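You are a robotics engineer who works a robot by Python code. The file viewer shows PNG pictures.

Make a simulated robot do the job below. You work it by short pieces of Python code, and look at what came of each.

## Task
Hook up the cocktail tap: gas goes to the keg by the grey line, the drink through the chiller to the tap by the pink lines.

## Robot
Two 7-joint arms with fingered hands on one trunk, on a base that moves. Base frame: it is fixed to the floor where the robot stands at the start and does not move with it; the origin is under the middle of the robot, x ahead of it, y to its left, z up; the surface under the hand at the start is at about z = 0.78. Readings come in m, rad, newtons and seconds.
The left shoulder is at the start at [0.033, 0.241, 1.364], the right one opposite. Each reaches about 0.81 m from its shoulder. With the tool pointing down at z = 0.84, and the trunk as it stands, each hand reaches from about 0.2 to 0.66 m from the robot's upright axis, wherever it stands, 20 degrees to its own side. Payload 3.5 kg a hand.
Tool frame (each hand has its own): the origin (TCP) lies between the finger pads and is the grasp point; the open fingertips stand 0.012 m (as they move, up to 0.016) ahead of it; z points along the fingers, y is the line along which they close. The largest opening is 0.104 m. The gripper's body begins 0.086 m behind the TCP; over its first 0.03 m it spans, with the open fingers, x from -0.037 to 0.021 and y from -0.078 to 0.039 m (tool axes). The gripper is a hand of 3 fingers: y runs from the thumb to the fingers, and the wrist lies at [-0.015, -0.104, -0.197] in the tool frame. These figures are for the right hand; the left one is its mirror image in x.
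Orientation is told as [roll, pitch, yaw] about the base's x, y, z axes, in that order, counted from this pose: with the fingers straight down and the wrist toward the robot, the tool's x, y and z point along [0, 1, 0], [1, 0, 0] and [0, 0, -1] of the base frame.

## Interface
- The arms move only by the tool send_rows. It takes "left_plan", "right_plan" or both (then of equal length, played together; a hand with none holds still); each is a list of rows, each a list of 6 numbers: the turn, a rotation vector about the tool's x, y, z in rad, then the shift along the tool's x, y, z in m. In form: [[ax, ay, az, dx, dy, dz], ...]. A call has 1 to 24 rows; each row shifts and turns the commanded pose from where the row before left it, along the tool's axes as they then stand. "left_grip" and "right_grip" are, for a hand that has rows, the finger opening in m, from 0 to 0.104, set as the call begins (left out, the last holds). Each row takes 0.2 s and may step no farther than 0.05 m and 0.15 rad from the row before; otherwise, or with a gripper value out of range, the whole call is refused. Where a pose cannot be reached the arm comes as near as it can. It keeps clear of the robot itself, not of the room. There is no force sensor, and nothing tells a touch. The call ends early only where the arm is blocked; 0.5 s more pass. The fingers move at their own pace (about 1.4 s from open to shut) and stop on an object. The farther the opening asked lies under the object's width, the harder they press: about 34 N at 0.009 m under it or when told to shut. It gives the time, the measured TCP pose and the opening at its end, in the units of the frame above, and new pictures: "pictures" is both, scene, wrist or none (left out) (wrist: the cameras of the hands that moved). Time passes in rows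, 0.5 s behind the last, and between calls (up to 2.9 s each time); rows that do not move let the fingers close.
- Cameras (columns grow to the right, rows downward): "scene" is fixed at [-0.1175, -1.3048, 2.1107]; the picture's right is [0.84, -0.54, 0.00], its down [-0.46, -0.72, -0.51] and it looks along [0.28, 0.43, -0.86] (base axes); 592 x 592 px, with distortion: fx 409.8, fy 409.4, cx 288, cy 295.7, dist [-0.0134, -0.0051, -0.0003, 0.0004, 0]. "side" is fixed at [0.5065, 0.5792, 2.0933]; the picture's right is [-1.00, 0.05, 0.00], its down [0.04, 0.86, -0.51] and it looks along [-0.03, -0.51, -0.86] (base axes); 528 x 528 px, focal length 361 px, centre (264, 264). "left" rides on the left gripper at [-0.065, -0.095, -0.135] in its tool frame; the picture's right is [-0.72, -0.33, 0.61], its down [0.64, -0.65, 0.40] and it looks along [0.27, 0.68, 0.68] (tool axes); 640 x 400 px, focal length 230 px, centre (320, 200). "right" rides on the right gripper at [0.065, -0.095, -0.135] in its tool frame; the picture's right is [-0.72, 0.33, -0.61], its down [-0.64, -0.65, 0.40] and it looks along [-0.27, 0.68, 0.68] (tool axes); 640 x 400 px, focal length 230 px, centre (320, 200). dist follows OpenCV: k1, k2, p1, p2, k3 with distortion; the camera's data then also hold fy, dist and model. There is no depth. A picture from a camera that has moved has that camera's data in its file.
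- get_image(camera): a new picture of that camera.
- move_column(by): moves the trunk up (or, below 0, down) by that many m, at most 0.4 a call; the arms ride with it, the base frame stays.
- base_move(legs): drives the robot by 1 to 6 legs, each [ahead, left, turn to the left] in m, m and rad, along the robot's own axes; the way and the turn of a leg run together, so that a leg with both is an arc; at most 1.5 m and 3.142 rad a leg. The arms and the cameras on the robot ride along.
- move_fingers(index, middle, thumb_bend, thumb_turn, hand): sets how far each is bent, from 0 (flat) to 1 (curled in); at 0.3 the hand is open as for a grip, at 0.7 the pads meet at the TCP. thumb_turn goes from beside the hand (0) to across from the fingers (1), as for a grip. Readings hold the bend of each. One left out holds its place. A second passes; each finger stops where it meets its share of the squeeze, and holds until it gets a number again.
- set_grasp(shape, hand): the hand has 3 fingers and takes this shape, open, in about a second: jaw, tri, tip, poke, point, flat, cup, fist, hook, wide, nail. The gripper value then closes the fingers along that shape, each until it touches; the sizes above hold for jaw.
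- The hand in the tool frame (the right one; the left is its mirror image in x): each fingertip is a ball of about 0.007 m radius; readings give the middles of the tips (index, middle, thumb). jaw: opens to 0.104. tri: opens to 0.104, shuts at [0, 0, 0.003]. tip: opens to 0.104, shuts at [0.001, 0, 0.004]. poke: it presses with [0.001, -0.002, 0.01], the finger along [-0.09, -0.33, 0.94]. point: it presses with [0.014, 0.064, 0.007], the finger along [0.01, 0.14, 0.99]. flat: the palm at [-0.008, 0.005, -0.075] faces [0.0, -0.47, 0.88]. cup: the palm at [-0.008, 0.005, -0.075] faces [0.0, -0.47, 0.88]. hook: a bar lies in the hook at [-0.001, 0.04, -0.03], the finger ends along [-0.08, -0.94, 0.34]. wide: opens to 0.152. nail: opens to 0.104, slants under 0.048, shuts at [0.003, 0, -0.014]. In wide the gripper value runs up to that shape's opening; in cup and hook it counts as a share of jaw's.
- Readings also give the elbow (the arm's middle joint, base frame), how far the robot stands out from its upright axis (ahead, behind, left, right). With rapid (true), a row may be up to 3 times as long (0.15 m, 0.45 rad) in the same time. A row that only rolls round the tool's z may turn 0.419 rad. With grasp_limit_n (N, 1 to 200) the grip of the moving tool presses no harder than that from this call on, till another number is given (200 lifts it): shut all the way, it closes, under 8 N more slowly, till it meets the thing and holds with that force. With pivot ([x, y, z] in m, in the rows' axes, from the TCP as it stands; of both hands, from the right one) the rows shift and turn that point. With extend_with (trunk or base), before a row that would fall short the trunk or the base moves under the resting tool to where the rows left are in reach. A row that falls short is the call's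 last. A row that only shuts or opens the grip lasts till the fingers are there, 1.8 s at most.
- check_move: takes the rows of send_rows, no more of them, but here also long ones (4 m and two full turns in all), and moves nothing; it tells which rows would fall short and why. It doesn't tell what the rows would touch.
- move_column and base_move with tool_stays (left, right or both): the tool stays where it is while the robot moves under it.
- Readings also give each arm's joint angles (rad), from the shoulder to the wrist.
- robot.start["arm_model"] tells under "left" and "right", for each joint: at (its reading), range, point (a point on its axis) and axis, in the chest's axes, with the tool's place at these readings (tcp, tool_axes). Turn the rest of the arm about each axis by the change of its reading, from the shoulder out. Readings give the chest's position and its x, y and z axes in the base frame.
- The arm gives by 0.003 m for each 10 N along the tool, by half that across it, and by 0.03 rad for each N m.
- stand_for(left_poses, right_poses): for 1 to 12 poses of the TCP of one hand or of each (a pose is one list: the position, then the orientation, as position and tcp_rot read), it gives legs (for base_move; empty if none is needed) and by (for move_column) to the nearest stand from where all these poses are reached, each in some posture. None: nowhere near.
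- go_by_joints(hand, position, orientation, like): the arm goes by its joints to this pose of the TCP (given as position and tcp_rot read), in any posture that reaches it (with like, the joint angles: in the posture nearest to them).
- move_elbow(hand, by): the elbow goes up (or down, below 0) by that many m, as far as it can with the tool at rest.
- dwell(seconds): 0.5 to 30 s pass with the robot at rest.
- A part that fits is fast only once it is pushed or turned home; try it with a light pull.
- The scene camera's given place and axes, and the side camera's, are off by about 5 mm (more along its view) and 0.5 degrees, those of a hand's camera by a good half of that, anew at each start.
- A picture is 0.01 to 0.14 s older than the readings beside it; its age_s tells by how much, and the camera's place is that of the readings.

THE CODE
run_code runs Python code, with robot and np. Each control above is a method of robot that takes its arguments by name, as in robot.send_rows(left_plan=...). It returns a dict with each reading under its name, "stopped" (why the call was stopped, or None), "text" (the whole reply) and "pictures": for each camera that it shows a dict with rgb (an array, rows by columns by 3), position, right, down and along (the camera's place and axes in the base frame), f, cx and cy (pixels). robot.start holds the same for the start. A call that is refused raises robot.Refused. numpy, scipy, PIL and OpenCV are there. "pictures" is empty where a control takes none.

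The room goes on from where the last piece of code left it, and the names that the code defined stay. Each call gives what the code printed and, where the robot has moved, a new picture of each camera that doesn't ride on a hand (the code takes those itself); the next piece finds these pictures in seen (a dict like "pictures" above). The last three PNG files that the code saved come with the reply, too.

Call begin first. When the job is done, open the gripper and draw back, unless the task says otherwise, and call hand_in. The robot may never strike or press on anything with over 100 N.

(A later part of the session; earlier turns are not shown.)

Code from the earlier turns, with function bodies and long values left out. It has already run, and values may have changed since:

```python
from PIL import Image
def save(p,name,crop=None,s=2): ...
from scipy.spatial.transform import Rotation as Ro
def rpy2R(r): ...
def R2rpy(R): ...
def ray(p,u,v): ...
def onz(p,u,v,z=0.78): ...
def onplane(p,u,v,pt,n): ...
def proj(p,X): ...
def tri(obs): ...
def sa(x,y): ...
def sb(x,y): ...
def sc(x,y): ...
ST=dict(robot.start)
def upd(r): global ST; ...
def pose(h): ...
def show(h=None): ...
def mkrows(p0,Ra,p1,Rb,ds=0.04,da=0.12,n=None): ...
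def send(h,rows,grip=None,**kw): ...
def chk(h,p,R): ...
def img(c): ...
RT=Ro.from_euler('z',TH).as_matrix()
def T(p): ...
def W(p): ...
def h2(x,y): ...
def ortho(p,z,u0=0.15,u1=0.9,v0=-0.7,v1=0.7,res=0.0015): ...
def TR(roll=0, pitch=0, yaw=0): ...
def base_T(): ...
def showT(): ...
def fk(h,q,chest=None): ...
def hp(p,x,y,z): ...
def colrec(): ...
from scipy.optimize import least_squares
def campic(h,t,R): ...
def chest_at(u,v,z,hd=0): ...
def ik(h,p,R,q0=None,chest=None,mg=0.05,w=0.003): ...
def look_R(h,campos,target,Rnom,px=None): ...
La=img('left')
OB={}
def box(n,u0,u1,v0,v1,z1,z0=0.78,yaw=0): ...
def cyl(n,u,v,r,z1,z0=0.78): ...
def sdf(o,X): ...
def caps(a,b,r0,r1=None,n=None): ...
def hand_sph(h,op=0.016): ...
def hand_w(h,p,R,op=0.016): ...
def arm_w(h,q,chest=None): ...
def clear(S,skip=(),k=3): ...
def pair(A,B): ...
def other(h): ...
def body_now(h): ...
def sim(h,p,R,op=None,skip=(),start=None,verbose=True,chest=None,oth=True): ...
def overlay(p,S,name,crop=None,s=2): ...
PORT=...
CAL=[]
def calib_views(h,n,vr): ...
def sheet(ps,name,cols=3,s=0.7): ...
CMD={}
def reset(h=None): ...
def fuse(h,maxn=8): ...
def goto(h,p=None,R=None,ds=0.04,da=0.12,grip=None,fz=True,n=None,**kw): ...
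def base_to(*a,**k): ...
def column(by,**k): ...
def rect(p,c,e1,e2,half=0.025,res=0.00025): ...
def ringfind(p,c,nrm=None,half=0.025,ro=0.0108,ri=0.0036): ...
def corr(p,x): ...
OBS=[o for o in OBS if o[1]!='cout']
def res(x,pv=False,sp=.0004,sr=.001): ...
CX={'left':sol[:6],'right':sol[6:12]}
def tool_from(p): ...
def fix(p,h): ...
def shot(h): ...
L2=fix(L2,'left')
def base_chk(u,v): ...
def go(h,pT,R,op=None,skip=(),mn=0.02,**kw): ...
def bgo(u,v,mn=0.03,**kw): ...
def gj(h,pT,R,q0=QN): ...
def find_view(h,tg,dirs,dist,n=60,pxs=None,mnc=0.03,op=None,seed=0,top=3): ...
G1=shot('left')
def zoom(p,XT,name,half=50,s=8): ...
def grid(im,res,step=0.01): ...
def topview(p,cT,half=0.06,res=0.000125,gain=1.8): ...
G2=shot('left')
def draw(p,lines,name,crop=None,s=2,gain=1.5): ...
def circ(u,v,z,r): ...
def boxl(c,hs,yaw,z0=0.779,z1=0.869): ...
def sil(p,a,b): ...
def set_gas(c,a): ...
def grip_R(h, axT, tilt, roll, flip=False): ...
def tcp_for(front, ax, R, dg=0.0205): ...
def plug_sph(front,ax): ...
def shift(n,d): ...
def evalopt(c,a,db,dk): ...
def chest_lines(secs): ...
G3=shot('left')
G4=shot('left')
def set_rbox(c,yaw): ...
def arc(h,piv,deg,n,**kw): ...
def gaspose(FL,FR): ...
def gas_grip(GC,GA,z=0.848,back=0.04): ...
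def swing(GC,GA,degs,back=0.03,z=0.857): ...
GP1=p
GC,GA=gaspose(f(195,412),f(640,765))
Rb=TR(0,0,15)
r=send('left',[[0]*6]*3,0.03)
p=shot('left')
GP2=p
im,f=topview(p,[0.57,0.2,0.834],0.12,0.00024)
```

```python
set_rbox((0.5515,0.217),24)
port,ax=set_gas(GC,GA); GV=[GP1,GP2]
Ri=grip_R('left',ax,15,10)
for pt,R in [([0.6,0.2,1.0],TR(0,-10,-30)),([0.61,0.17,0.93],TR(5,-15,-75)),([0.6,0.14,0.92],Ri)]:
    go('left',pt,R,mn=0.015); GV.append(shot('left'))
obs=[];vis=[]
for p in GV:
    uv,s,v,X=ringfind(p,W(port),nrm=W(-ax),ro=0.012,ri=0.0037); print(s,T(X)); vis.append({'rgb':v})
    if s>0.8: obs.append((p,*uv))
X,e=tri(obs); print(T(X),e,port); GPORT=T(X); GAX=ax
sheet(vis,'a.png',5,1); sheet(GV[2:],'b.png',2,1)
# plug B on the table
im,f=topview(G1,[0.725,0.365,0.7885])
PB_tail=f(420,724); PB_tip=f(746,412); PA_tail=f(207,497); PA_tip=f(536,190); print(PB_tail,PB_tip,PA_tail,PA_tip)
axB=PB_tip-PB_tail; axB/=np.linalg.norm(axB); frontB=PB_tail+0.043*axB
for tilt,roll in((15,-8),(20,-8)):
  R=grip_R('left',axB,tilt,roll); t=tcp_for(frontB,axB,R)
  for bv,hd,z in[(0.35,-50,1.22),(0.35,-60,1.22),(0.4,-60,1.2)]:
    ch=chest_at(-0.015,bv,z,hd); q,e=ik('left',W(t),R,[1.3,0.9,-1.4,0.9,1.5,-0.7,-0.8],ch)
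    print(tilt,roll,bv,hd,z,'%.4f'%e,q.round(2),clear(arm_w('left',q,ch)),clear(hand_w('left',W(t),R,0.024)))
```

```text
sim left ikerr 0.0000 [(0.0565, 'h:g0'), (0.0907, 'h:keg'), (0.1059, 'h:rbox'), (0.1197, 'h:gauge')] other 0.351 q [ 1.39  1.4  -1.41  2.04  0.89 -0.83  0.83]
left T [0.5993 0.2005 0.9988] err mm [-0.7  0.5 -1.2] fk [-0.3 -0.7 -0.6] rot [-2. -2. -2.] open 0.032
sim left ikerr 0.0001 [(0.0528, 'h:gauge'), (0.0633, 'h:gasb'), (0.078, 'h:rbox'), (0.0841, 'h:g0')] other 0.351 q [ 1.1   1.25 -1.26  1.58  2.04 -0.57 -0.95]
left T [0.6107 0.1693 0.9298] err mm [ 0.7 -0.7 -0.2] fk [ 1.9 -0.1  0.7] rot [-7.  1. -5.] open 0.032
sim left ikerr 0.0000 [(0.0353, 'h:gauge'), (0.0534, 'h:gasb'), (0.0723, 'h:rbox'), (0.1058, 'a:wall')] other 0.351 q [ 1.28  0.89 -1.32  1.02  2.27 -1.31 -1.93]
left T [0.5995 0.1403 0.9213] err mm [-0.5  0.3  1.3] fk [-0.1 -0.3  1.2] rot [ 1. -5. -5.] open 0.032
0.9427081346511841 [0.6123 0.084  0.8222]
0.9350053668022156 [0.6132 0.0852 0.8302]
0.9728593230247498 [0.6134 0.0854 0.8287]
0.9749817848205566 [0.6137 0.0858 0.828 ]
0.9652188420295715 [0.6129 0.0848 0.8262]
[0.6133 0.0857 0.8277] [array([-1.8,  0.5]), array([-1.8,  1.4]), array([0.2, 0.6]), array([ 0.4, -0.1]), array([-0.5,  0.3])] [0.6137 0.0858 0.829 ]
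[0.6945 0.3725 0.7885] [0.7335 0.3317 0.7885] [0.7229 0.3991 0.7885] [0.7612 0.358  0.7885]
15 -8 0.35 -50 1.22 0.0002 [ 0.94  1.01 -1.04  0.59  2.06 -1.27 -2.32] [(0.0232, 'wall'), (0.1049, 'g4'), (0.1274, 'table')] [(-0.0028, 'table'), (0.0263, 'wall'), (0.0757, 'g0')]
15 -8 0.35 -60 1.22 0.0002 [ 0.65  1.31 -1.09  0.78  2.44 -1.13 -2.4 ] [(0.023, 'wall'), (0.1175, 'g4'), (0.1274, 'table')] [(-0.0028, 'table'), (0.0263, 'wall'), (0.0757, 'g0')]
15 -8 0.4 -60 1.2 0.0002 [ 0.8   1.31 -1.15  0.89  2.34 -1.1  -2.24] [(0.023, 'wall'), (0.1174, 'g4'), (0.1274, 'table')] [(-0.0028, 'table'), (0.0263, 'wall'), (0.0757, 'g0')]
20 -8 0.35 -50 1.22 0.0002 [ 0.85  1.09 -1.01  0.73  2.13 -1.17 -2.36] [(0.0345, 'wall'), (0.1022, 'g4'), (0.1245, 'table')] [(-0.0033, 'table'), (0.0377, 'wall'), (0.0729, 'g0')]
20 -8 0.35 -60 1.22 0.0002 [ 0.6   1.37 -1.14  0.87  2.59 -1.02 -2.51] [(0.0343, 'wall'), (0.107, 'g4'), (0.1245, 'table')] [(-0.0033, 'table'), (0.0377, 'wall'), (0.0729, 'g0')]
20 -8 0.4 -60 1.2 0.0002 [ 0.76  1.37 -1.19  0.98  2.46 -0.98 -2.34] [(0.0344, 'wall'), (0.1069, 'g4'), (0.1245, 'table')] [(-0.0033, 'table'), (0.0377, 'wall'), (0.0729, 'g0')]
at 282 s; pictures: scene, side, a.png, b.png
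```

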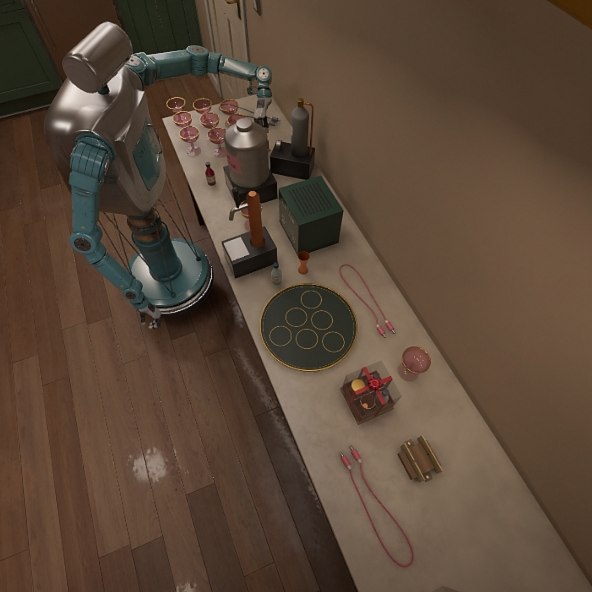

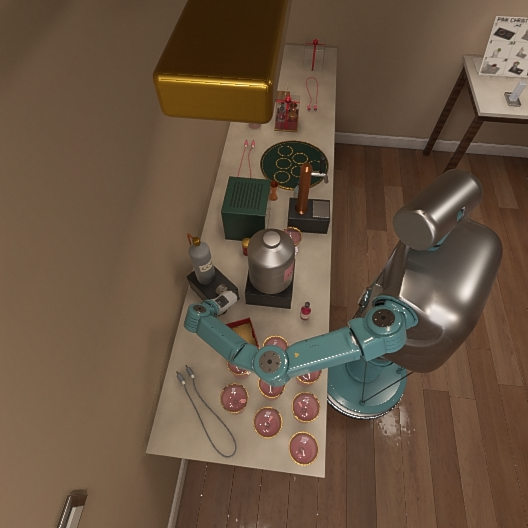

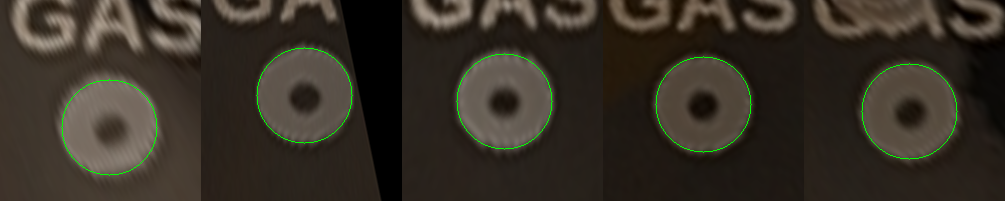

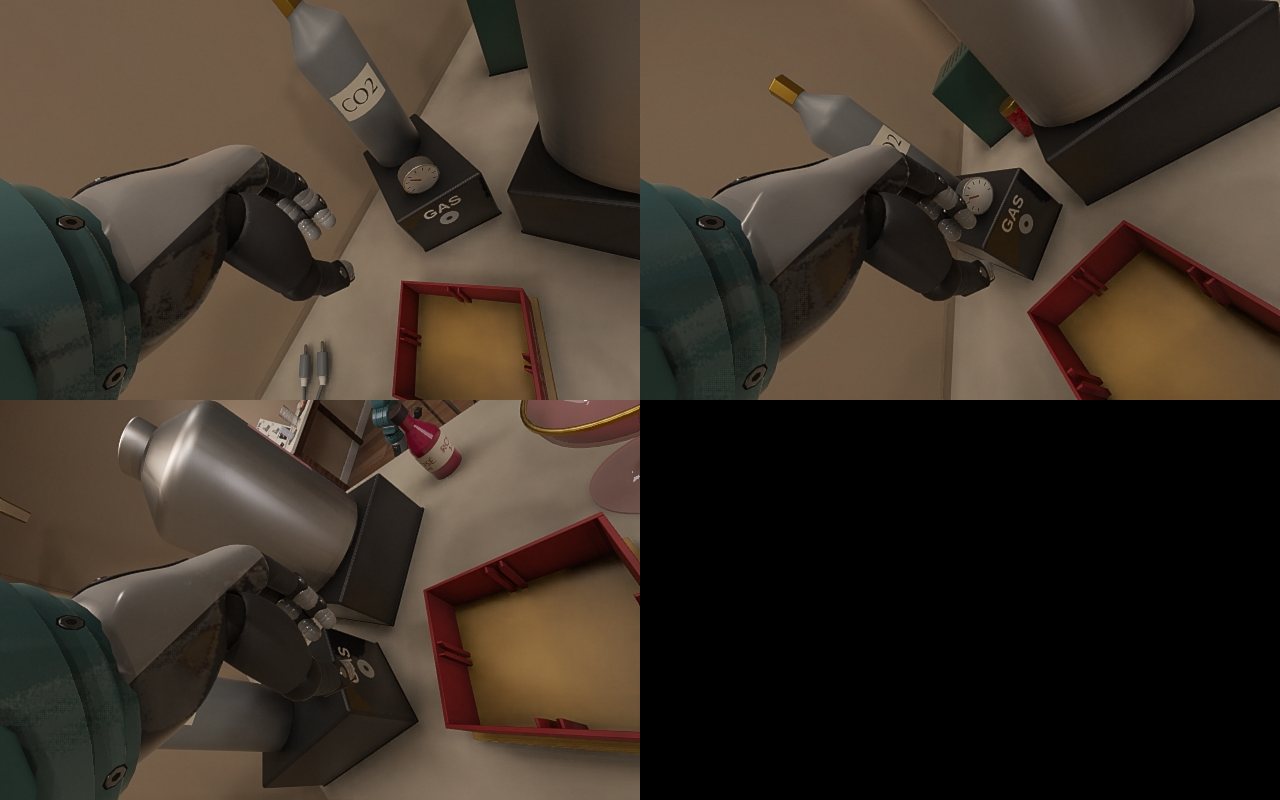

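```python
GPORT=np.array([0.6136,0.0857,0.8285])
go('left',[0.58,0.2,1.0],TR(10,0,-100))
go('left',[0.58,0.28,1.1],TR(10,0,-95))
base_to(-0.035,0.36,-27,tool_stays='left')
base_to(-0.025,0.36,-52,tool_stays='left'); showT()
def relT(du,dv,z):
    (u,v),h=base_T(); return [u+du*np.cos(h)-dv*np.sin(h),v+du*np.sin(h)+dv*np.cos(h),z]
hd=np.degrees(base_T()[1])
gj('right',relT(0.3,-0.5,0.85),TR(0,-20,hd-20))
gj('right',relT(0.42,-0.35,1.15),TR(0,-40,hd+10))
showT()
```

```text
sim left ikerr 0.0000 [(0.0603, 'h:gauge'), (0.0854, 'h:gasb'), (0.0924, 'h:keg'), (0.1069, 'h:g0')] other 0.351 q [ 1.45  1.27 -1.36  1.62  1.97 -1.08 -1.12]
left T [0.5799 0.2011 0.9986] err mm [-0.1  1.1 -1.4] fk [ 0.3  1.5 -1.6] rot [ 1. -3.  3.] open 0.032
sim left ikerr 0.0000 [(0.1231, 'h:g0'), (0.1331, 'h:keg'), (0.1497, 'h:gauge'), (0.1738, 'h:gas')] other 0.351 q [ 1.6   1.43 -1.23  1.59  2.04 -1.36 -1.08]
left T [0.5814 0.2759 1.0993] err mm [ 1.4 -4.1 -0.7] fk [ 1.7 -4.1  1.1] rot [-4. -2. -1.] open 0.032
base (array([-0.0395,  0.3567]), -0.45699999999999996) None
base (array([-0.0243,  0.3569]), -0.914) None
left T [0.5766 0.2766 1.0998] rpy [ 10.2  -0.2 -94.9] open 0.032 q [1.609, 1.597, -1.258, 1.915, 1.782, -1.14, -0.49] elb [0.45   0.6288 1.2345]
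right T [-0.3286  0.0434  0.4764] rpy [-17.4  26.7 -53.3] open 0.0162 q [-0.326, 0.293, 0.012, 0.881, 0.005, -0.269, -0.01] elb [-0.3104  0.1875  0.9518]
base (array([-0.0243,  0.3569]), -0.914) chest [-0.0026  0.3297  1.2282] t 295.3
gj right [-0.61  0.28  0.69  2.16  0.65 -0.67 -0.03] 0.0001
joint path (0.4154, 'table')
None
gj right [ 0.32  0.53  0.7   2.36  1.1  -1.48 -0.08] 0.0342
Traceback (most recent call last):
  File "code48", line 11, in <module>
    gj('right',relT(0.42,-0.35,1.15),TR(0,-40,hd+10))
    ~~^^^^^^^^^^^^^^^^^^^^^^^^^^^^^^^^^^^^^^^^^^^^^^^
  File "code20", line 5, in gj
    if e>0.003: raise RuntimeError('noik')
                ^^^^^^^^^^^^^^^^^^^^^^^^^^
RuntimeError: noik
at 299 s; pictures: scene, side
```

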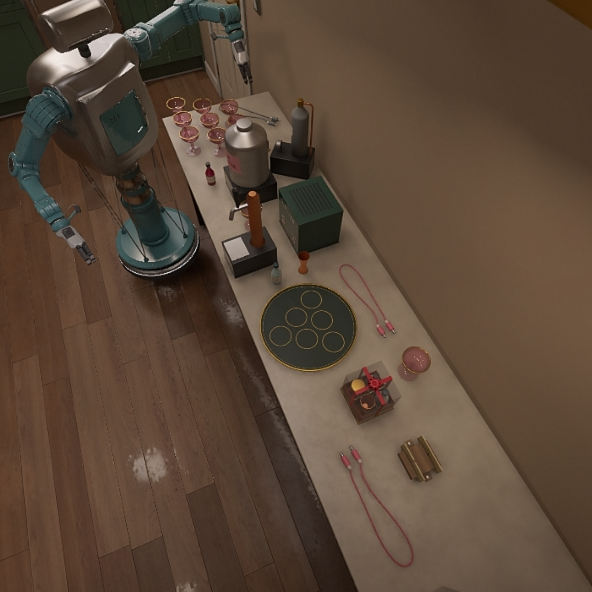

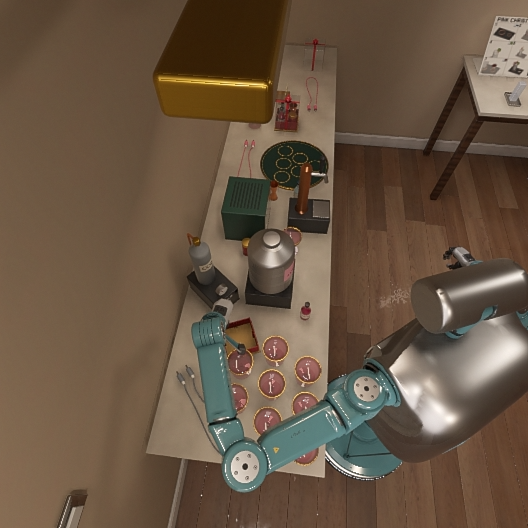

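```python
o=[(fix(La,'left'),*h2(283,87)),(fix(CAL[6],'left'),53/0.7,(643-560)/0.7),(fix(CAL[7],'left'),(457-448)/0.7,(657-560)/0.7),(fix(CAL[10],'right'),(745-384)/0.6,41/0.6),(fix(CAL[15],'right'),(1102-768)/0.6,(259-240)/0.6)]
X,e=tri(o); print(T(X),e)
go('left',[0.62,0.42,1.1],TR(0,-30,-10)); upd(robot.dwell(seconds=0.5)); A1=shot('left')
go('left',[0.6,0.5,1.0],TR(0,-50,0)); upd(robot.dwell(seconds=0.5)); A2=shot('left')
save(A1,'a.png'); save(A2,'b.png')
```

```text
[-0.0279  0.0108  0.9014] [array([455.5, 256.1]), array([-3355.6, -1011.6]), array([159.1,  53. ]), array([-288.8,   73.4]), array([-149.3,  105. ])]
sim left ikerr 0.0000 [(0.1539, 'h:wall'), (0.1795, 'h:g4'), (0.1841, 'h:g0'), (0.2038, 'a:wall')] other 0.351 q [ 1.85  2.11 -1.71  2.51  0.41 -1.21  1.33]
left T [0.6219 0.4179 1.1019] err mm [ 1.9 -2.1  1.9] fk [ 3.4 -1.6  1. ] rot [-2.  1. -4.] open 0.032
sim left ikerr 0.0108 [(0.075, 'h:g4'), (0.0886, 'h:g3'), (0.0903, 'h:g6'), (0.0988, 'a:g6')] other 0.351 q [ 1.98  2.4  -2.5   2.43 -0.78 -1.15  1.84]
Traceback (most recent call last):
  File "code49", line 5, in <module>
    go('left',[0.6,0.5,1.0],TR(0,-50,0)); upd(robot.dwell(seconds=0.5)); A2=shot('left')
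    ~~^^^^^^^^^^^^^^^^^^^^^^^^^^^^^^^^^^
  File "code18", line 18, in go
    if E>0.004 or c<mn or po<0.015: raise RuntimeError('unsafe')
                                    ^^^^^^^^^^^^^^^^^^^^^^^^^^^^
RuntimeError: unsafe
at 302 s; pictures: scene, side
```

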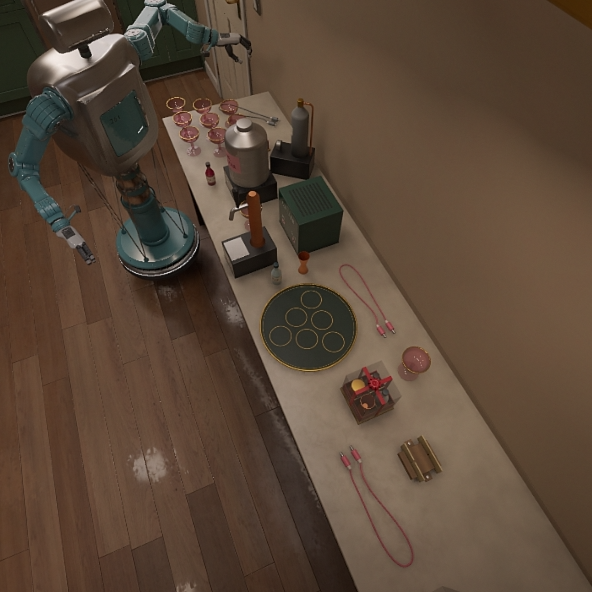

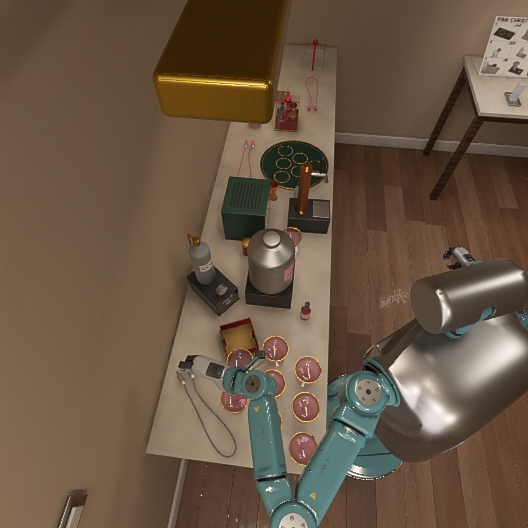

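```python
print(T(onz(seen['side'],178,480,0.0)),T(onz(seen['side'],173,480,0.1)))
o=[(fix(La,'left'),*h2(283,87)),(fix(CAL[6],'left'),53/0.7,(643-560)/0.7),(fix(CAL[7],'left'),(457-448)/0.7,(657-560)/0.7)]
X,e=tri(o); print(T(X),e)
save(A1,'a.png'); save(G1,'b.png',(0,80,120,200),6); save(GP2,'c.png',(0,110,120,230),6)
```

```text
[0.8278 0.7023 0.    ] [0.8311 0.7028 0.1   ]
[ 0.841  -0.0025  1.9929] [array([-0.1,  0. ]), array([0.1, 0.4]), array([ 0. , -0.5])]
at 302 s; pictures: a.png, b.png, c.png
```

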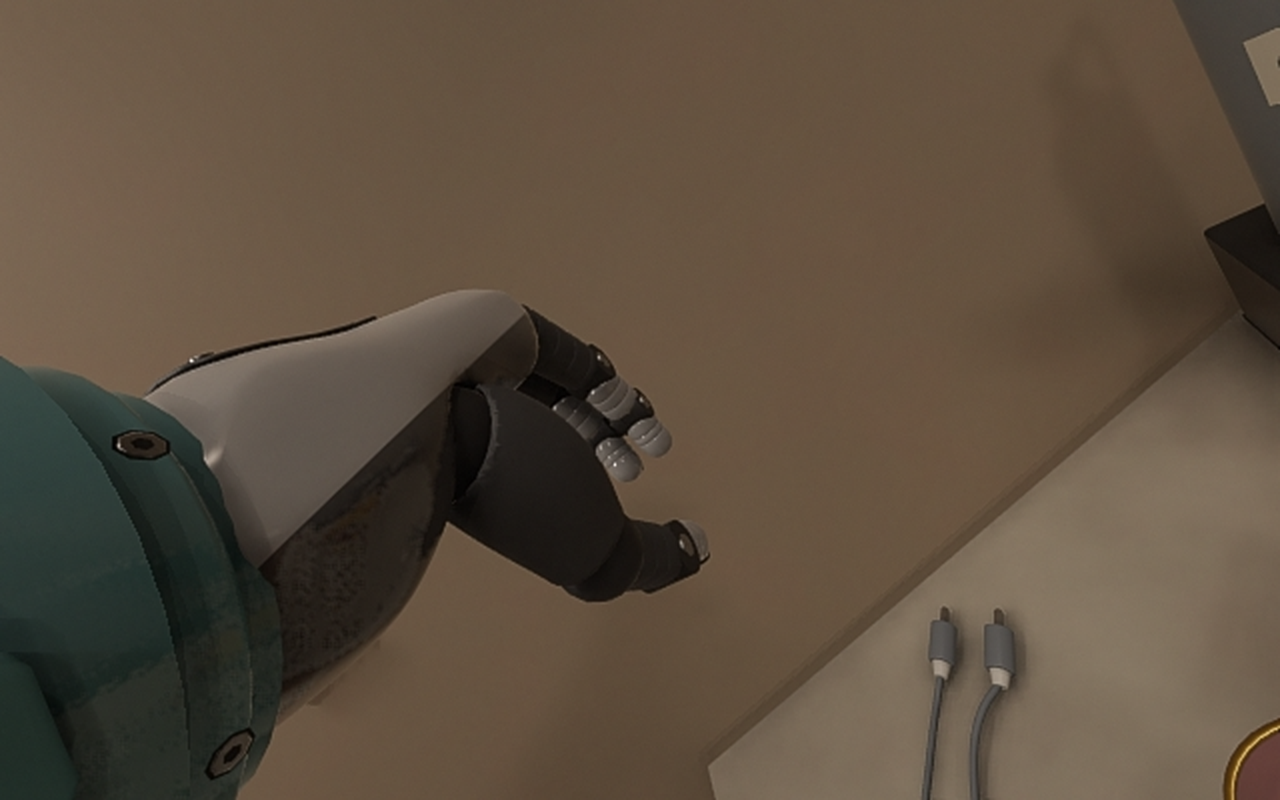

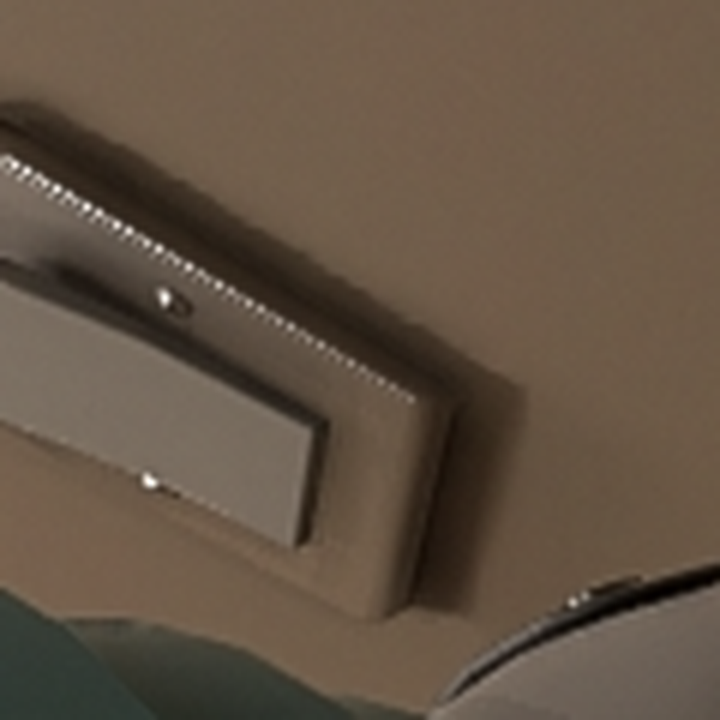

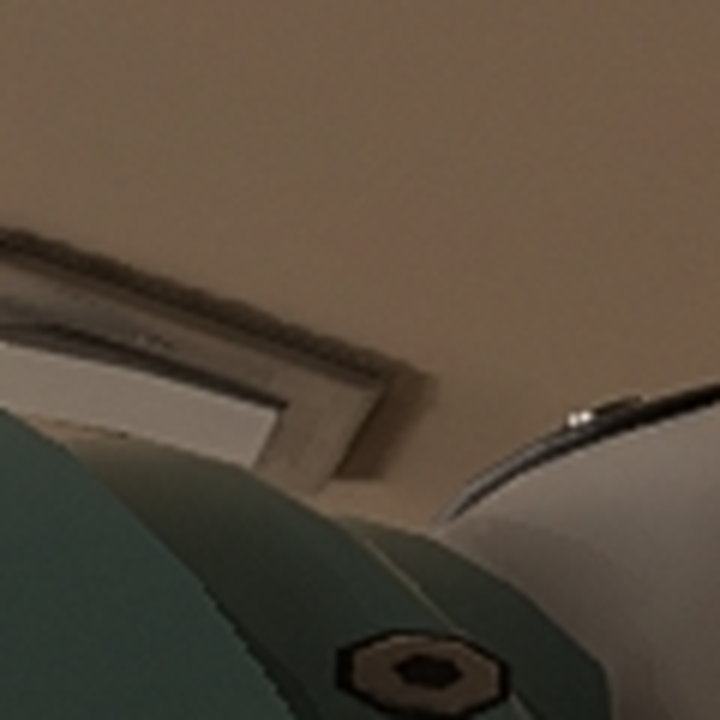

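```python
X,e=tri([(G1,458/6-0.4,80+402/6-0.4),(GP2,392/6-0.4,110+380/6-0.4)]); print('switch',T(X),e)
box('wall',0.835,1.0,-3,3,2.5,0); sw=T(X); box('switch',0.815,0.85,sw[1]-0.01,sw[1]+0.1,sw[2]+0.15,sw[2]-0.01)
def plug_lines(front,ax,pin=0.0145,rp=0.0033,rb=0.0095,lb=0.031,cam=None):
    f=np.array(front,float);ax=np.array(ax,float)
    e1=np.cross(ax,T(cam['position'])-f); e1/=np.linalg.norm(e1); e2=np.cross(ax,e1); a=np.linspace(0,2*np.pi,30)
    out=[]
    for s0,r0,s1,r1 in((pin,rp,0,rp),(0,rb,-lb,rb),(-lb,0.007,-lb-0.012,0.0048)):
        for sg in(1,-1): out.append([f+ax*s0+sg*r0*e1,f+ax*s1+sg*r1*e1])
        for s,r in((s0,r0),(s1,r1)): out.append([f+ax*s+r*(np.cos(x)*e1+np.sin(x)*e2) for x in a])
    return out
def zdraw(p,lines,cT,half=35,s=10,gain=1.6):
    c=proj(p,W(cT)); x0=int(np.clip(c[0]-half,0,640-2*half)); y0=int(np.clip(c[1]-half,0,400-2*half))
    return draw(p,lines,None,(x0,y0,x0+2*half,y0+2*half),s,gain)
ims=[zdraw(p,plug_lines(frontB,axB,cam=p),frontB-0.012*axB,h_,s_) for p,h_,s_ in((G1,50,6),(G2,30,10),(A1,30,10))]
Image.fromarray(np.hstack(ims)).save('a.png')
RB=grip_R('left',axB,15,-2); tB=tcp_for(frontB,axB,RB,0.020); print(tB)
go('left',[0.66,0.36,1.05],TR(10,0,-80))
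go('left',tB+[0,0,0.14],RB,op=0.027)
go('left',tB+[0,0,0.035],RB,mn=0.015); upd(robot.dwell(seconds=0.5)); showT()
p=shot('left'); draw(p,plug_lines(frontB,axB,cam=p),'b.png',(220,130,460,370),4)
```

```text
switch [0.8174 0.7346 1.0998] [array([-0.4,  0.1]), array([ 0.3, -0.1])]
[0.7097 0.3565 0.7919]
sim left ikerr 0.0001 [(0.1489, 'h:wall'), (0.1541, 'a:wall'), (0.1616, 'h:g0'), (0.1647, 'h:g4')] other 0.351 q [ 1.58  1.73 -1.41  1.72  1.79 -0.99 -0.6 ]
left T [0.658  0.3612 1.0511] err mm [-2.   1.2  1.1] fk [-1.2  1.7  0.4] rot [-1. -5. -3.] open 0.032
sim left ikerr 0.0001 [(0.0321, 'a:wall'), (0.0354, 'h:wall'), (0.0996, 'h:g0'), (0.1253, 'h:g4')] other 0.351 q [ 1.33  1.22 -1.43  0.72  2.29 -1.44 -2.18]
left T [0.7104 0.3576 0.9314] err mm [ 0.7  1.2 -0.5] fk [ 1.2  2.1 -1.1] rot [ 3. -2.  1.] open 0.0248
sim left ikerr 0.0055 [(0.0319, 'a:wall'), (0.0342, 'h:table'), (0.0352, 'h:wall'), (0.0823, 'h:g0')] other 0.351 q [ 1.13  0.92 -1.37  0.2   2.37 -1.45 -2.49]
Traceback (most recent call last):
  File "code51", line 20, in <module>
    go('left',tB+[0,0,0.035],RB,mn=0.015); upd(robot.dwell(seconds=0.5)); showT()
    ~~^^^^^^^^^^^^^^^^^^^^^^^^^^^^^^^^^^^
  File "code18", line 18, in go
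    if E>0.004 or c<mn or po<0.015: raise RuntimeError('unsafe')
                                    ^^^^^^^^^^^^^^^^^^^^^^^^^^^^
RuntimeError: unsafe
at 308 s; pictures: scene, side, a.png
```

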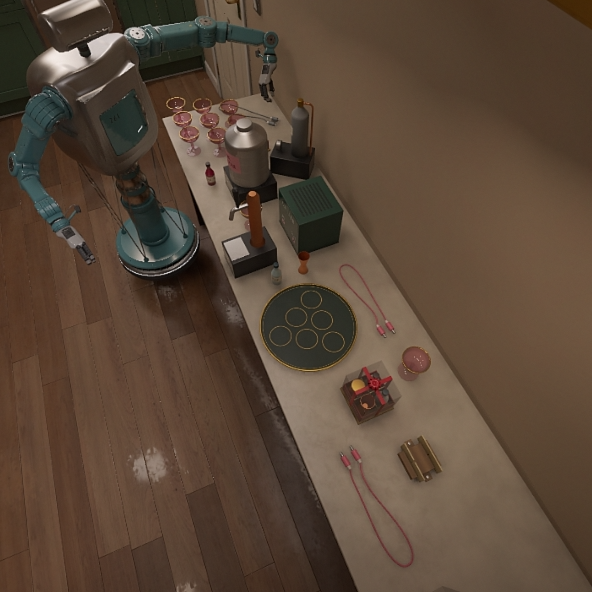

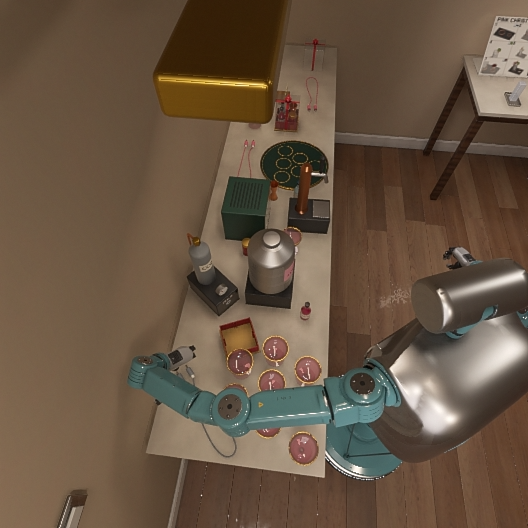

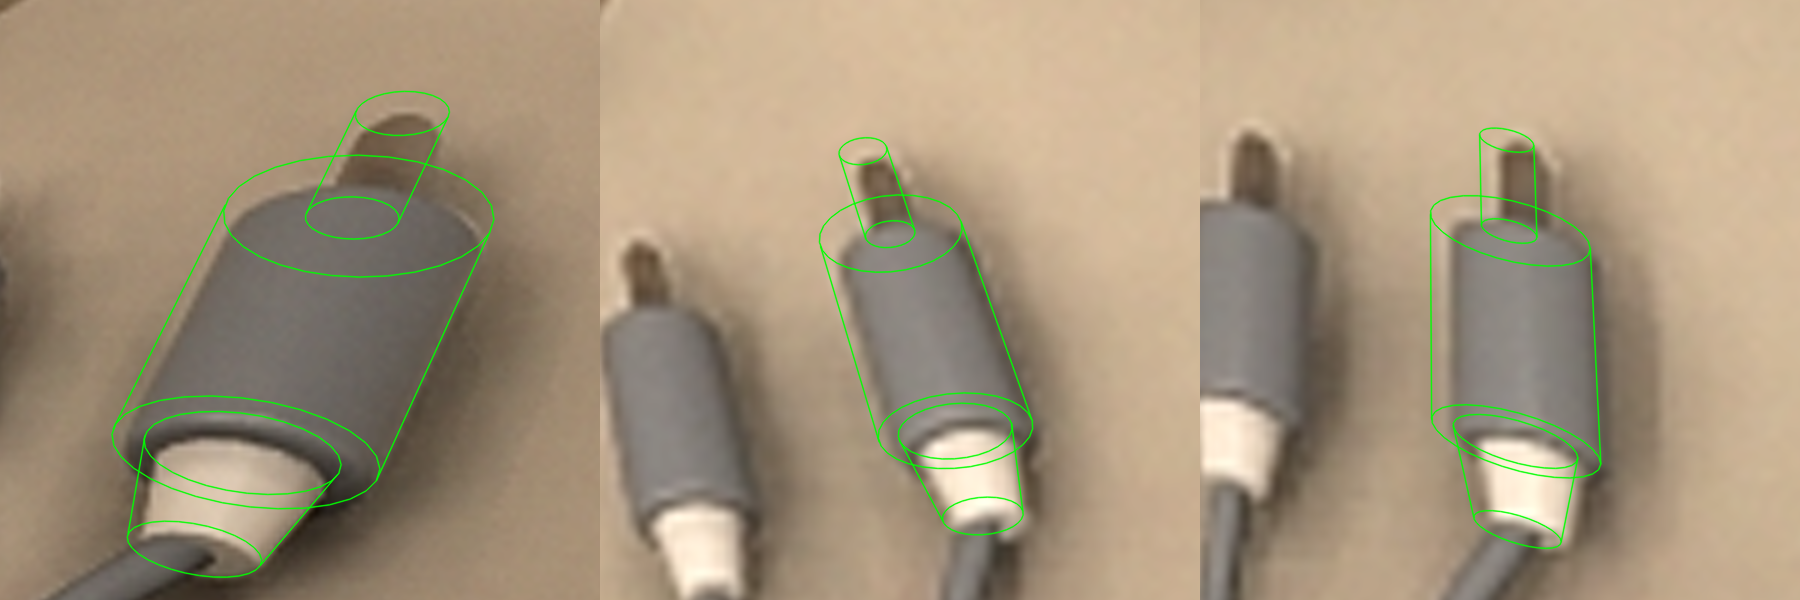

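```python
box('wall',0.825,1.0,-3,3,2.5,0)
PL=dict(pin=0.015,rp=0.003,rb=0.009,lb=0.030,lc=0.0115)
def plug_lines(front,ax,cam=None,rp=None):
    pin,rb,lb,lc=PL['pin'],PL['rb'],PL['lb'],PL['lc']; rp=rp or PL['rp']
    f=np.array(front,float);ax=np.array(ax,float)
    e1=np.cross(ax,T(cam['position'])-f); e1/=np.linalg.norm(e1); e2=np.cross(ax,e1); a=np.linspace(0,2*np.pi,30)
    out=[]
    for s0,r0,s1,r1 in((pin-0.002,rp,0,rp),(-0.001,rb,-lb+0.001,rb),(-lb,0.0066,-lb-lc,0.0044)):
        for sg in(1,-1): out.append([f+ax*s0+sg*r0*e1,f+ax*s1+sg*r1*e1])
        for s,r in((s0,r0),(s1,r1)): out.append([f+ax*s+r*(np.cos(x)*e1+np.sin(x)*e2) for x in a])
    out.append([f+ax*(pin-0.002)+rp*e1,f+ax*pin+0.5*rp*e1,f+ax*pin-0.5*rp*e1,f+ax*(pin-0.002)-rp*e1])
    return out
frontB=PB_tail+0.0415*axB+np.array([-0.0006,-0.0006,-0.0005])
column(-0.05,tool_stays='left')
RB=grip_R('left',axB,16,-3); tB=tcp_for(frontB,axB,RB,0.0195)+[0,0,0.001]
go('left',tB+[0,0,0.035],RB,mn=0.012); upd(robot.dwell(seconds=0.5)); showT()
p=shot('left'); draw(p,plug_lines(frontB,axB,cam=p),'b.png',(270,170,420,320),6)
ims=[zdraw(q,plug_lines(frontB,axB,cam=q),frontB-0.012*axB,h_,s_) for q,h_,s_ in((G1,50,6),(G2,30,10),(A1,30,10))]
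Image.fromarray(np.hstack(ims)).save('a.png')
sim('left',W(tB),RB)
```

```text
chest [0.0058 0.3174 1.1783] None
sim left ikerr 0.0000 [(0.0242, 'a:wall'), (0.0275, 'h:wall'), (0.0342, 'h:table'), (0.0796, 'h:g0')] other 0.351 q [ 1.25  1.23 -1.49  0.75  2.41 -1.31 -2.3 ]
left T [0.7091 0.3559 0.829 ] err mm [ 0.8 -0.7  1.6] fk [ 0.  -0.9  1.1] rot [2. 1. 0.] open 0.0248
left T [0.7091 0.3559 0.829 ] rpy [  15.8    3.2 -136.3] open 0.0248 q [1.236, 1.227, -1.447, 0.752, 2.381, -1.316, -2.279] elb [0.4964 0.5279 1.114 ]
right T [-0.2377 -0.1875  0.8   ] rpy [  0.  -20.1 -72.2] open 0.0162 q [-0.689, 0.349, 0.674, 2.173, 0.609, -0.569, 0.106] elb [-0.3872  0.2348  0.9729]
base (array([-0.0243,  0.3569]), -0.914) chest [0.0058 0.3174 1.1782] t 310.8
sim left ikerr 0.0000 [(-0.0008, 'h:table'), (0.0278, 'a:wall'), (0.0311, 'h:wall'), (0.0796, 'h:g0')] other 0.351 q [ 1.16  1.14 -1.44  0.6   2.43 -1.31 -2.38]
at 311 s; pictures: scene, side, b.png, a.png
```

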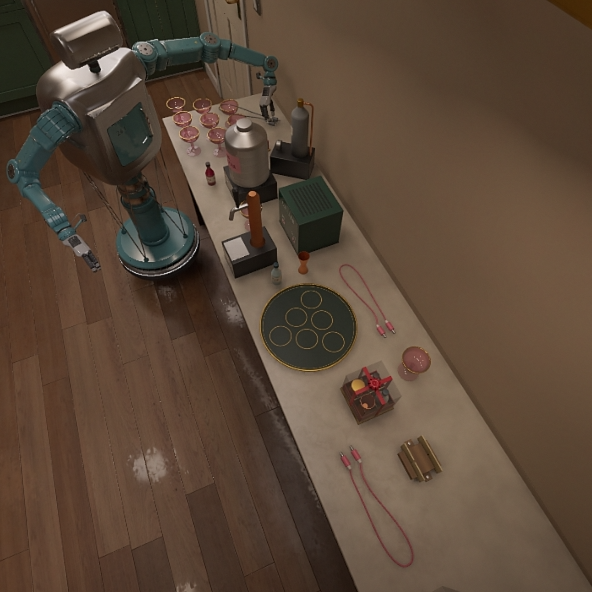

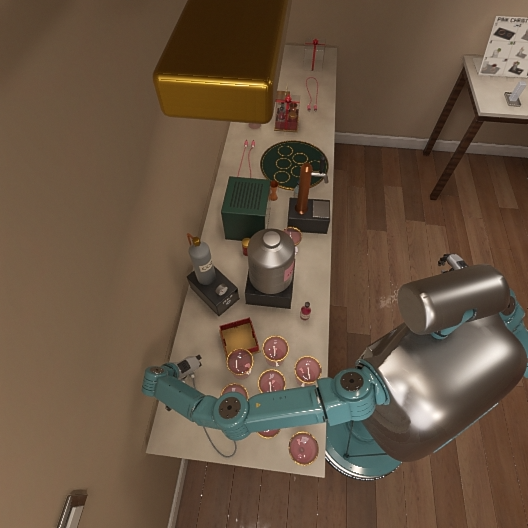

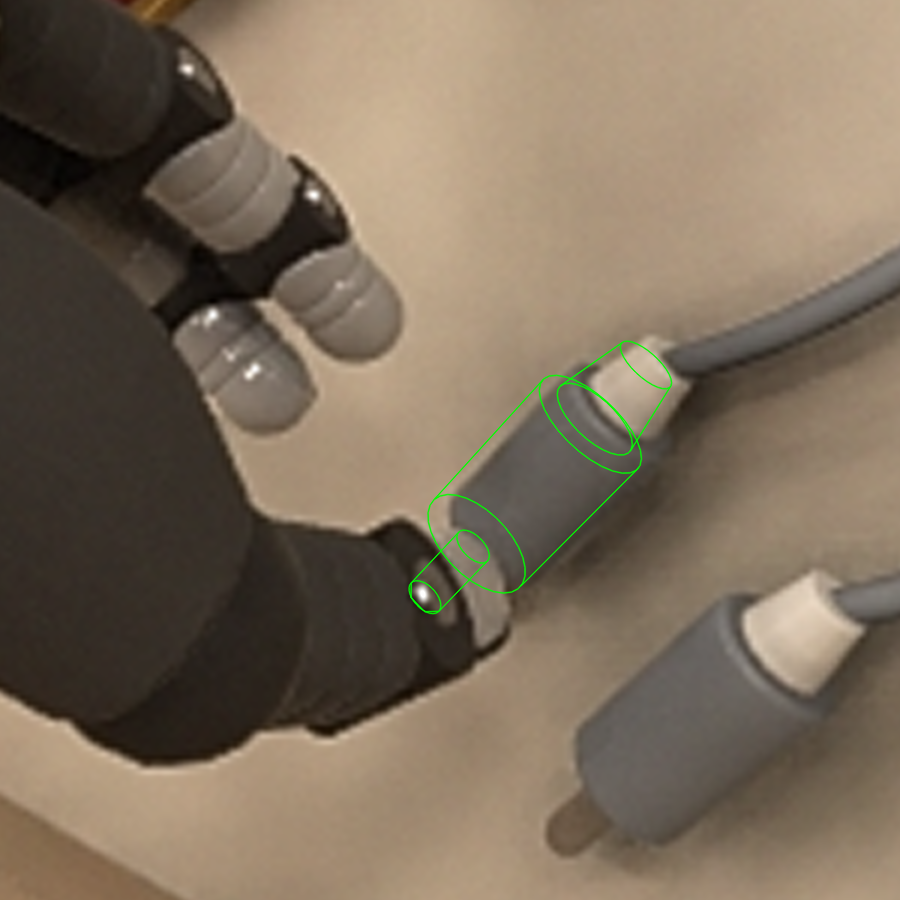

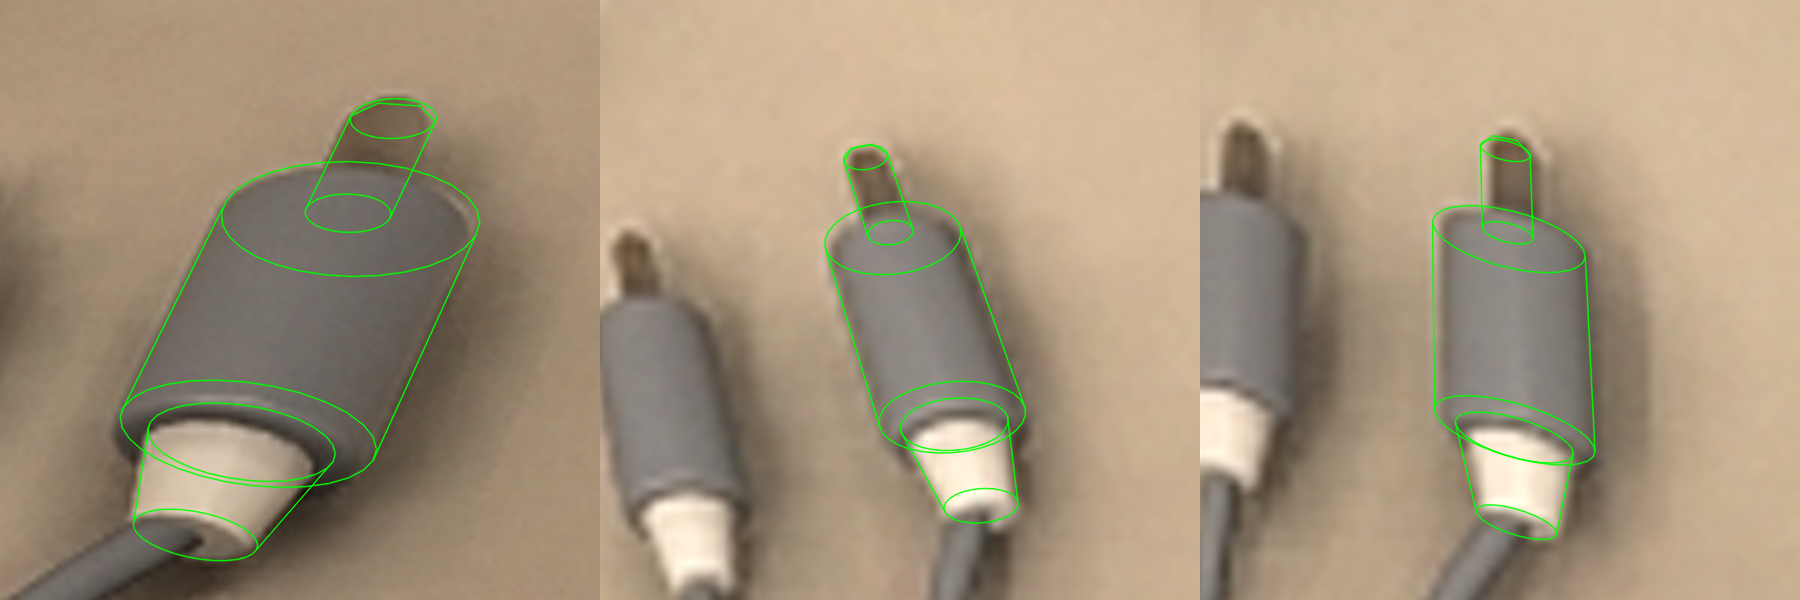

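```python
def retri(XT,vo):
    X,e=tri([(q,*(proj(q,W(XT))+o)) for q,o in vo]); print('d mm',((T(X)-XT)*1000).round(1),e); return T(X)
tail=frontB-0.0415*axB
p2=shot('left'); print(p2['position']-p['position'], p['age_s'])
tl=retri(tail,[(G1,(0.3,0.8)),(G2,(0.3,0.3)),(A1,(0.8,0.5)),(p,(3.7,-0.5))]); print(tl)
tips=np.array(ST['left_fingertips']); t,R=p['tool']
S=np.hstack([tips@R.T+t,np.full((3,1),0.007)]); overlay(p,S,'a.png',(270,170,420,320),6)
print(T(tool_from(p)[0]),T(pose('left')[0]),T(fk('left',ST['left_joint angles'])[0]),T(CMD['left'][0]))
```

```text
[0. 0. 0.] 0.038
d mm [ 0.2  0.2 -2.2] [array([0.1, 1.2]), array([0.2, 0.5]), array([-0.3,  0.3]), array([-1.9,  1. ])]
[0.6941 0.3721 0.7858]
[0.7095 0.3569 0.8286] [0.7091 0.3559 0.829 ] [0.7084 0.3548 0.8288] [0.7087 0.3562 0.8282]
at 311 s; pictures: a.png
```

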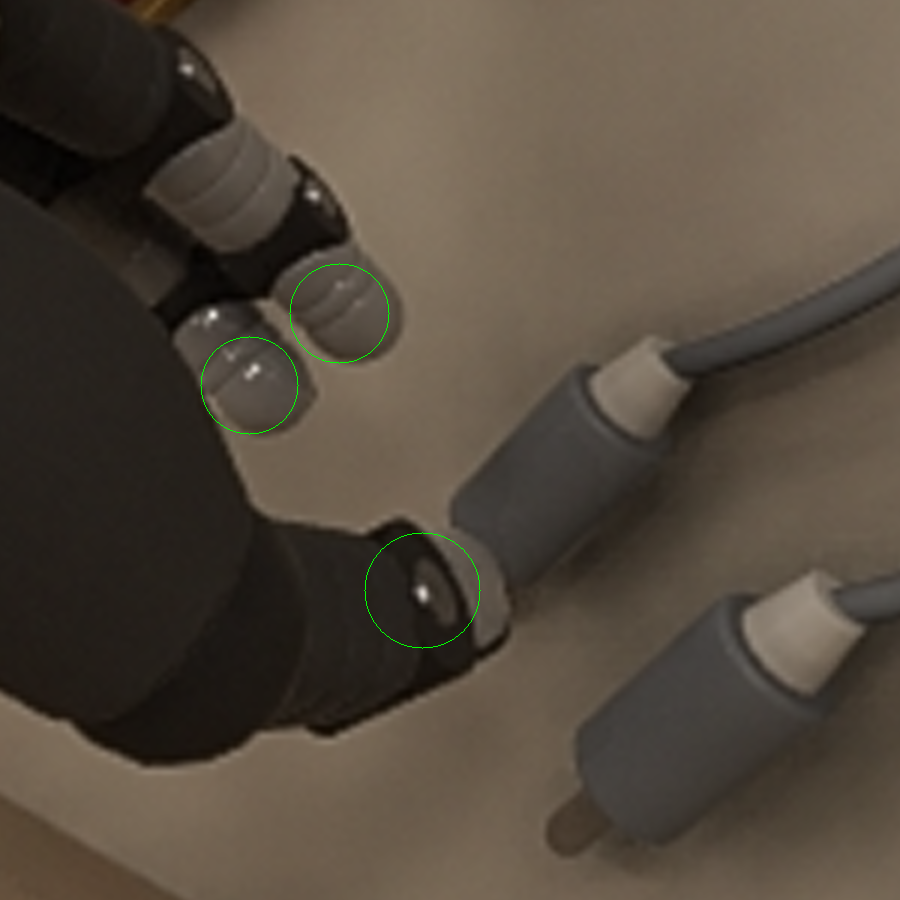

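```python
def raw(p):
    q=dict(p)
    if 'position0' in p:
        for k in('position','right','down','along'): q[k]=p[k+'0']
    return q
BA=[]  # (picture, point name, uv, sigma)
for i,n,uv,s in OBS: BA.append((CAL[i],n,uv,0.15))
PTS={n:np.array(PORT[n],float) for n in('kgas','kdrink','cin','tap')}
PTS['gport']=GPORT.copy(); PTS['tailB']=tl.copy()
for q in GV:
    uv,s,v,X=ringfind(q,W(GPORT),nrm=W(-GAX),ro=0.012,ri=0.0037); BA.append((q,'gport',uv,0.2))
for q,o in [(G1,(0.3,0.8)),(G2,(0.3,0.3)),(A1,(0.8,0.5)),(p,(3.7,-0.5))]: BA.append((q,'tailB',proj(q,W(tail))+o,0.5))
PTS['kegBL']=np.array([0.553,0.063,0.779])
for q,xy in[(L2,(986,422)),(G3,(1049,543)),(G4,(1055,531)),(GP1,(850,372))]: BA.append((q,'kegBL',np.array(h2(*xy)),0.6))
def run_ba(sp=0.0005,sr=0.0012):
    pics=[];idx=[]
    for q,_,_,_ in BA:
        k=[i for i,z in enumerate(pics) if z is q]
        if not k: pics.append(q); k=[len(pics)-1]
        idx.append(k[0])
    rp=[raw(q) for q in pics]; nm=list(PTS); N=12+3*len(nm)
    def res(x):
        cx={'left':x[:6],'right':x[6:12]}; Pp=x[12:N].reshape(-1,3)@RT.T
        cp=[corr(q,cx[q['h']]+x[N+6*i:N+6*i+6]) for i,q in enumerate(rp)]
        r=[(proj(cp[k],Pp[nm.index(n)])-uv)/sg for k,(q,n,uv,sg) in zip(idx,BA)]
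        return np.concatenate(r+[x[:12]/np.tile([.003,.003,.005]+[.006]*3,2),x[N:]/np.tile([sp]*3+[sr]*3,len(pics))])
    s=least_squares(res,np.r_[CX['left'],CX['right'],np.array([PTS[n] for n in nm]).ravel(),np.zeros(6*len(pics))],x_scale=0.001,loss='soft_l1',f_scale=2.5)
    print('cost',s.cost,'n',2*len(BA)); print(s.x[:12].reshape(2,6)*1000); print('sd',np.sqrt(np.diag(np.linalg.inv(s.jac.T@s.jac)))[:12]*1000)
    for i,n in enumerate(nm): print(n,s.x[12+3*i:15+3*i])
    print('view corr rms',s.x[N:].reshape(-1,6).std(0)*1000)
    return s.x[:6],s.x[6:12],{n:s.x[12+3*i:15+3*i] for i,n in enumerate(nm)}
cl,cr,pts=run_ba()
q=corr(raw(p),cl); overlay(q,S,'a.png',(270,170,420,320),6)
```

```text
cost 21.743884649798947 n 108
[[-2.2718  0.0263 -1.1994 -1.2645  5.058   2.2653]
 [ 1.7314 -1.6217 -6.0412  1.8234  6.3323  2.3543]]
sd [0.6853 0.6245 0.5705 1.4833 1.5698 1.5642 0.8074 0.8172 0.6746 1.7441 1.7196 1.6959]
kgas [0.3741 0.0227 0.8294]
kdrink [ 0.3738 -0.0736  0.8295]
cin [ 0.5074 -0.2842  0.8298]
tap [ 0.2424 -0.3781  0.8293]
gport [0.6135 0.0868 0.8296]
tailB [0.6941 0.3732 0.787 ]
kegBL [0.5528 0.0645 0.7802]
view corr rms [0.241  0.1978 0.2727 0.503  0.5956 0.2396]
at 311 s; pictures: a.png
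```

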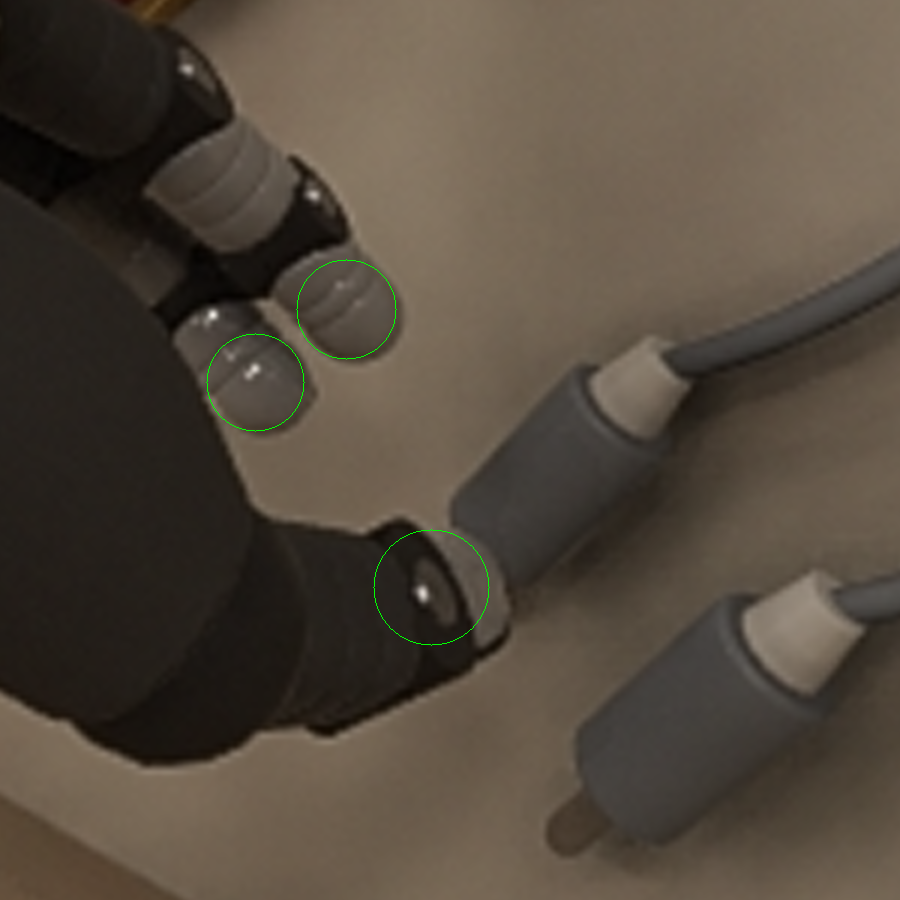

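```python
CX['left'],CX['right']=cl,cr
for n in('kgas','kdrink','cin','tap'): PORT[n]=pts[n]
GPORT=pts['gport']; PTS.update(pts)
def meas(h):
    t2,R2=pose(h); t3,R3,_,_=fk(h,ST[h+'_joint angles']); t,R=tool_from(fix(img(h),h))
    return (t*2+t2*2+t3)/5,Ro.from_matrix([R,R2,R3]).mean().as_matrix()
def fine(h,pT,R,tol=0.0007,it=2,**kw):
    goto(h,W(pT),R,fz=False,**kw)
    for k in range(it):
        t,Rm=meas(h); e=W(pT)-t; er=Ro.from_matrix(R@Rm.T).as_rotvec()
        print('  fine err',(T(e)*1000).round(1),(T(er)*1000).round(0))
        if (np.linalg.norm(e)<tol and np.linalg.norm(er)<0.006) or np.linalg.norm(e)>0.006: break
        CMD[h][0]=t.copy(); CMD[h][1]=Rm.copy(); goto(h,W(pT),R,fz=False)
frontB=pts['tailB']+0.0415*axB; frontB[2]=0.789
tB=tcp_for(frontB,axB,RB,0.0195)+[0,0,0.0008]; print(tB)
fine('left',tB+[0,0,0.018],RB,ds=0.008,grip=0.028)
goto('left',W(tB),RB,ds=0.004,fz=False)
p=shot('left'); print(T(p['tool'][0])-tB); draw(p,plug_lines(frontB,axB,cam=p),'b.png',(270,170,420,320),6)
```

```text
[0.7085 0.3578 0.7932]
left T [0.7079 0.3578 0.8105] err mm [-0.5 -0.  -0.7] fk [-0.5 -0.4 -0.5] rot [ 4.  0. -1.] open 0.0264
  fine err [0.3 0.6 0.8] [-4. -1. -1.]
left T [0.7078 0.3574 0.8119] err mm [-0.7 -0.4  0.7] fk [-1.  -1.3  0.6] rot [-6.  5.  0.] open 0.0264
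  fine err [ 0.5  0.8 -0.7] [ 5. -5. -0.]
left T [0.71   0.3582 0.8102] err mm [ 1.5  0.3 -1. ] fk [ 1.4  1.3 -0.4] rot [ 1. -6. -1.] open 0.0264
left T [0.7072 0.3592 0.7953] err mm [-1.3  1.4  2.1] fk [-1.4  1.5  2.6] rot [-2. -6. -2.] open 0.0265
[-0.001   0.0014  0.0022]
at 314 s; pictures: scene, side, b.png
```

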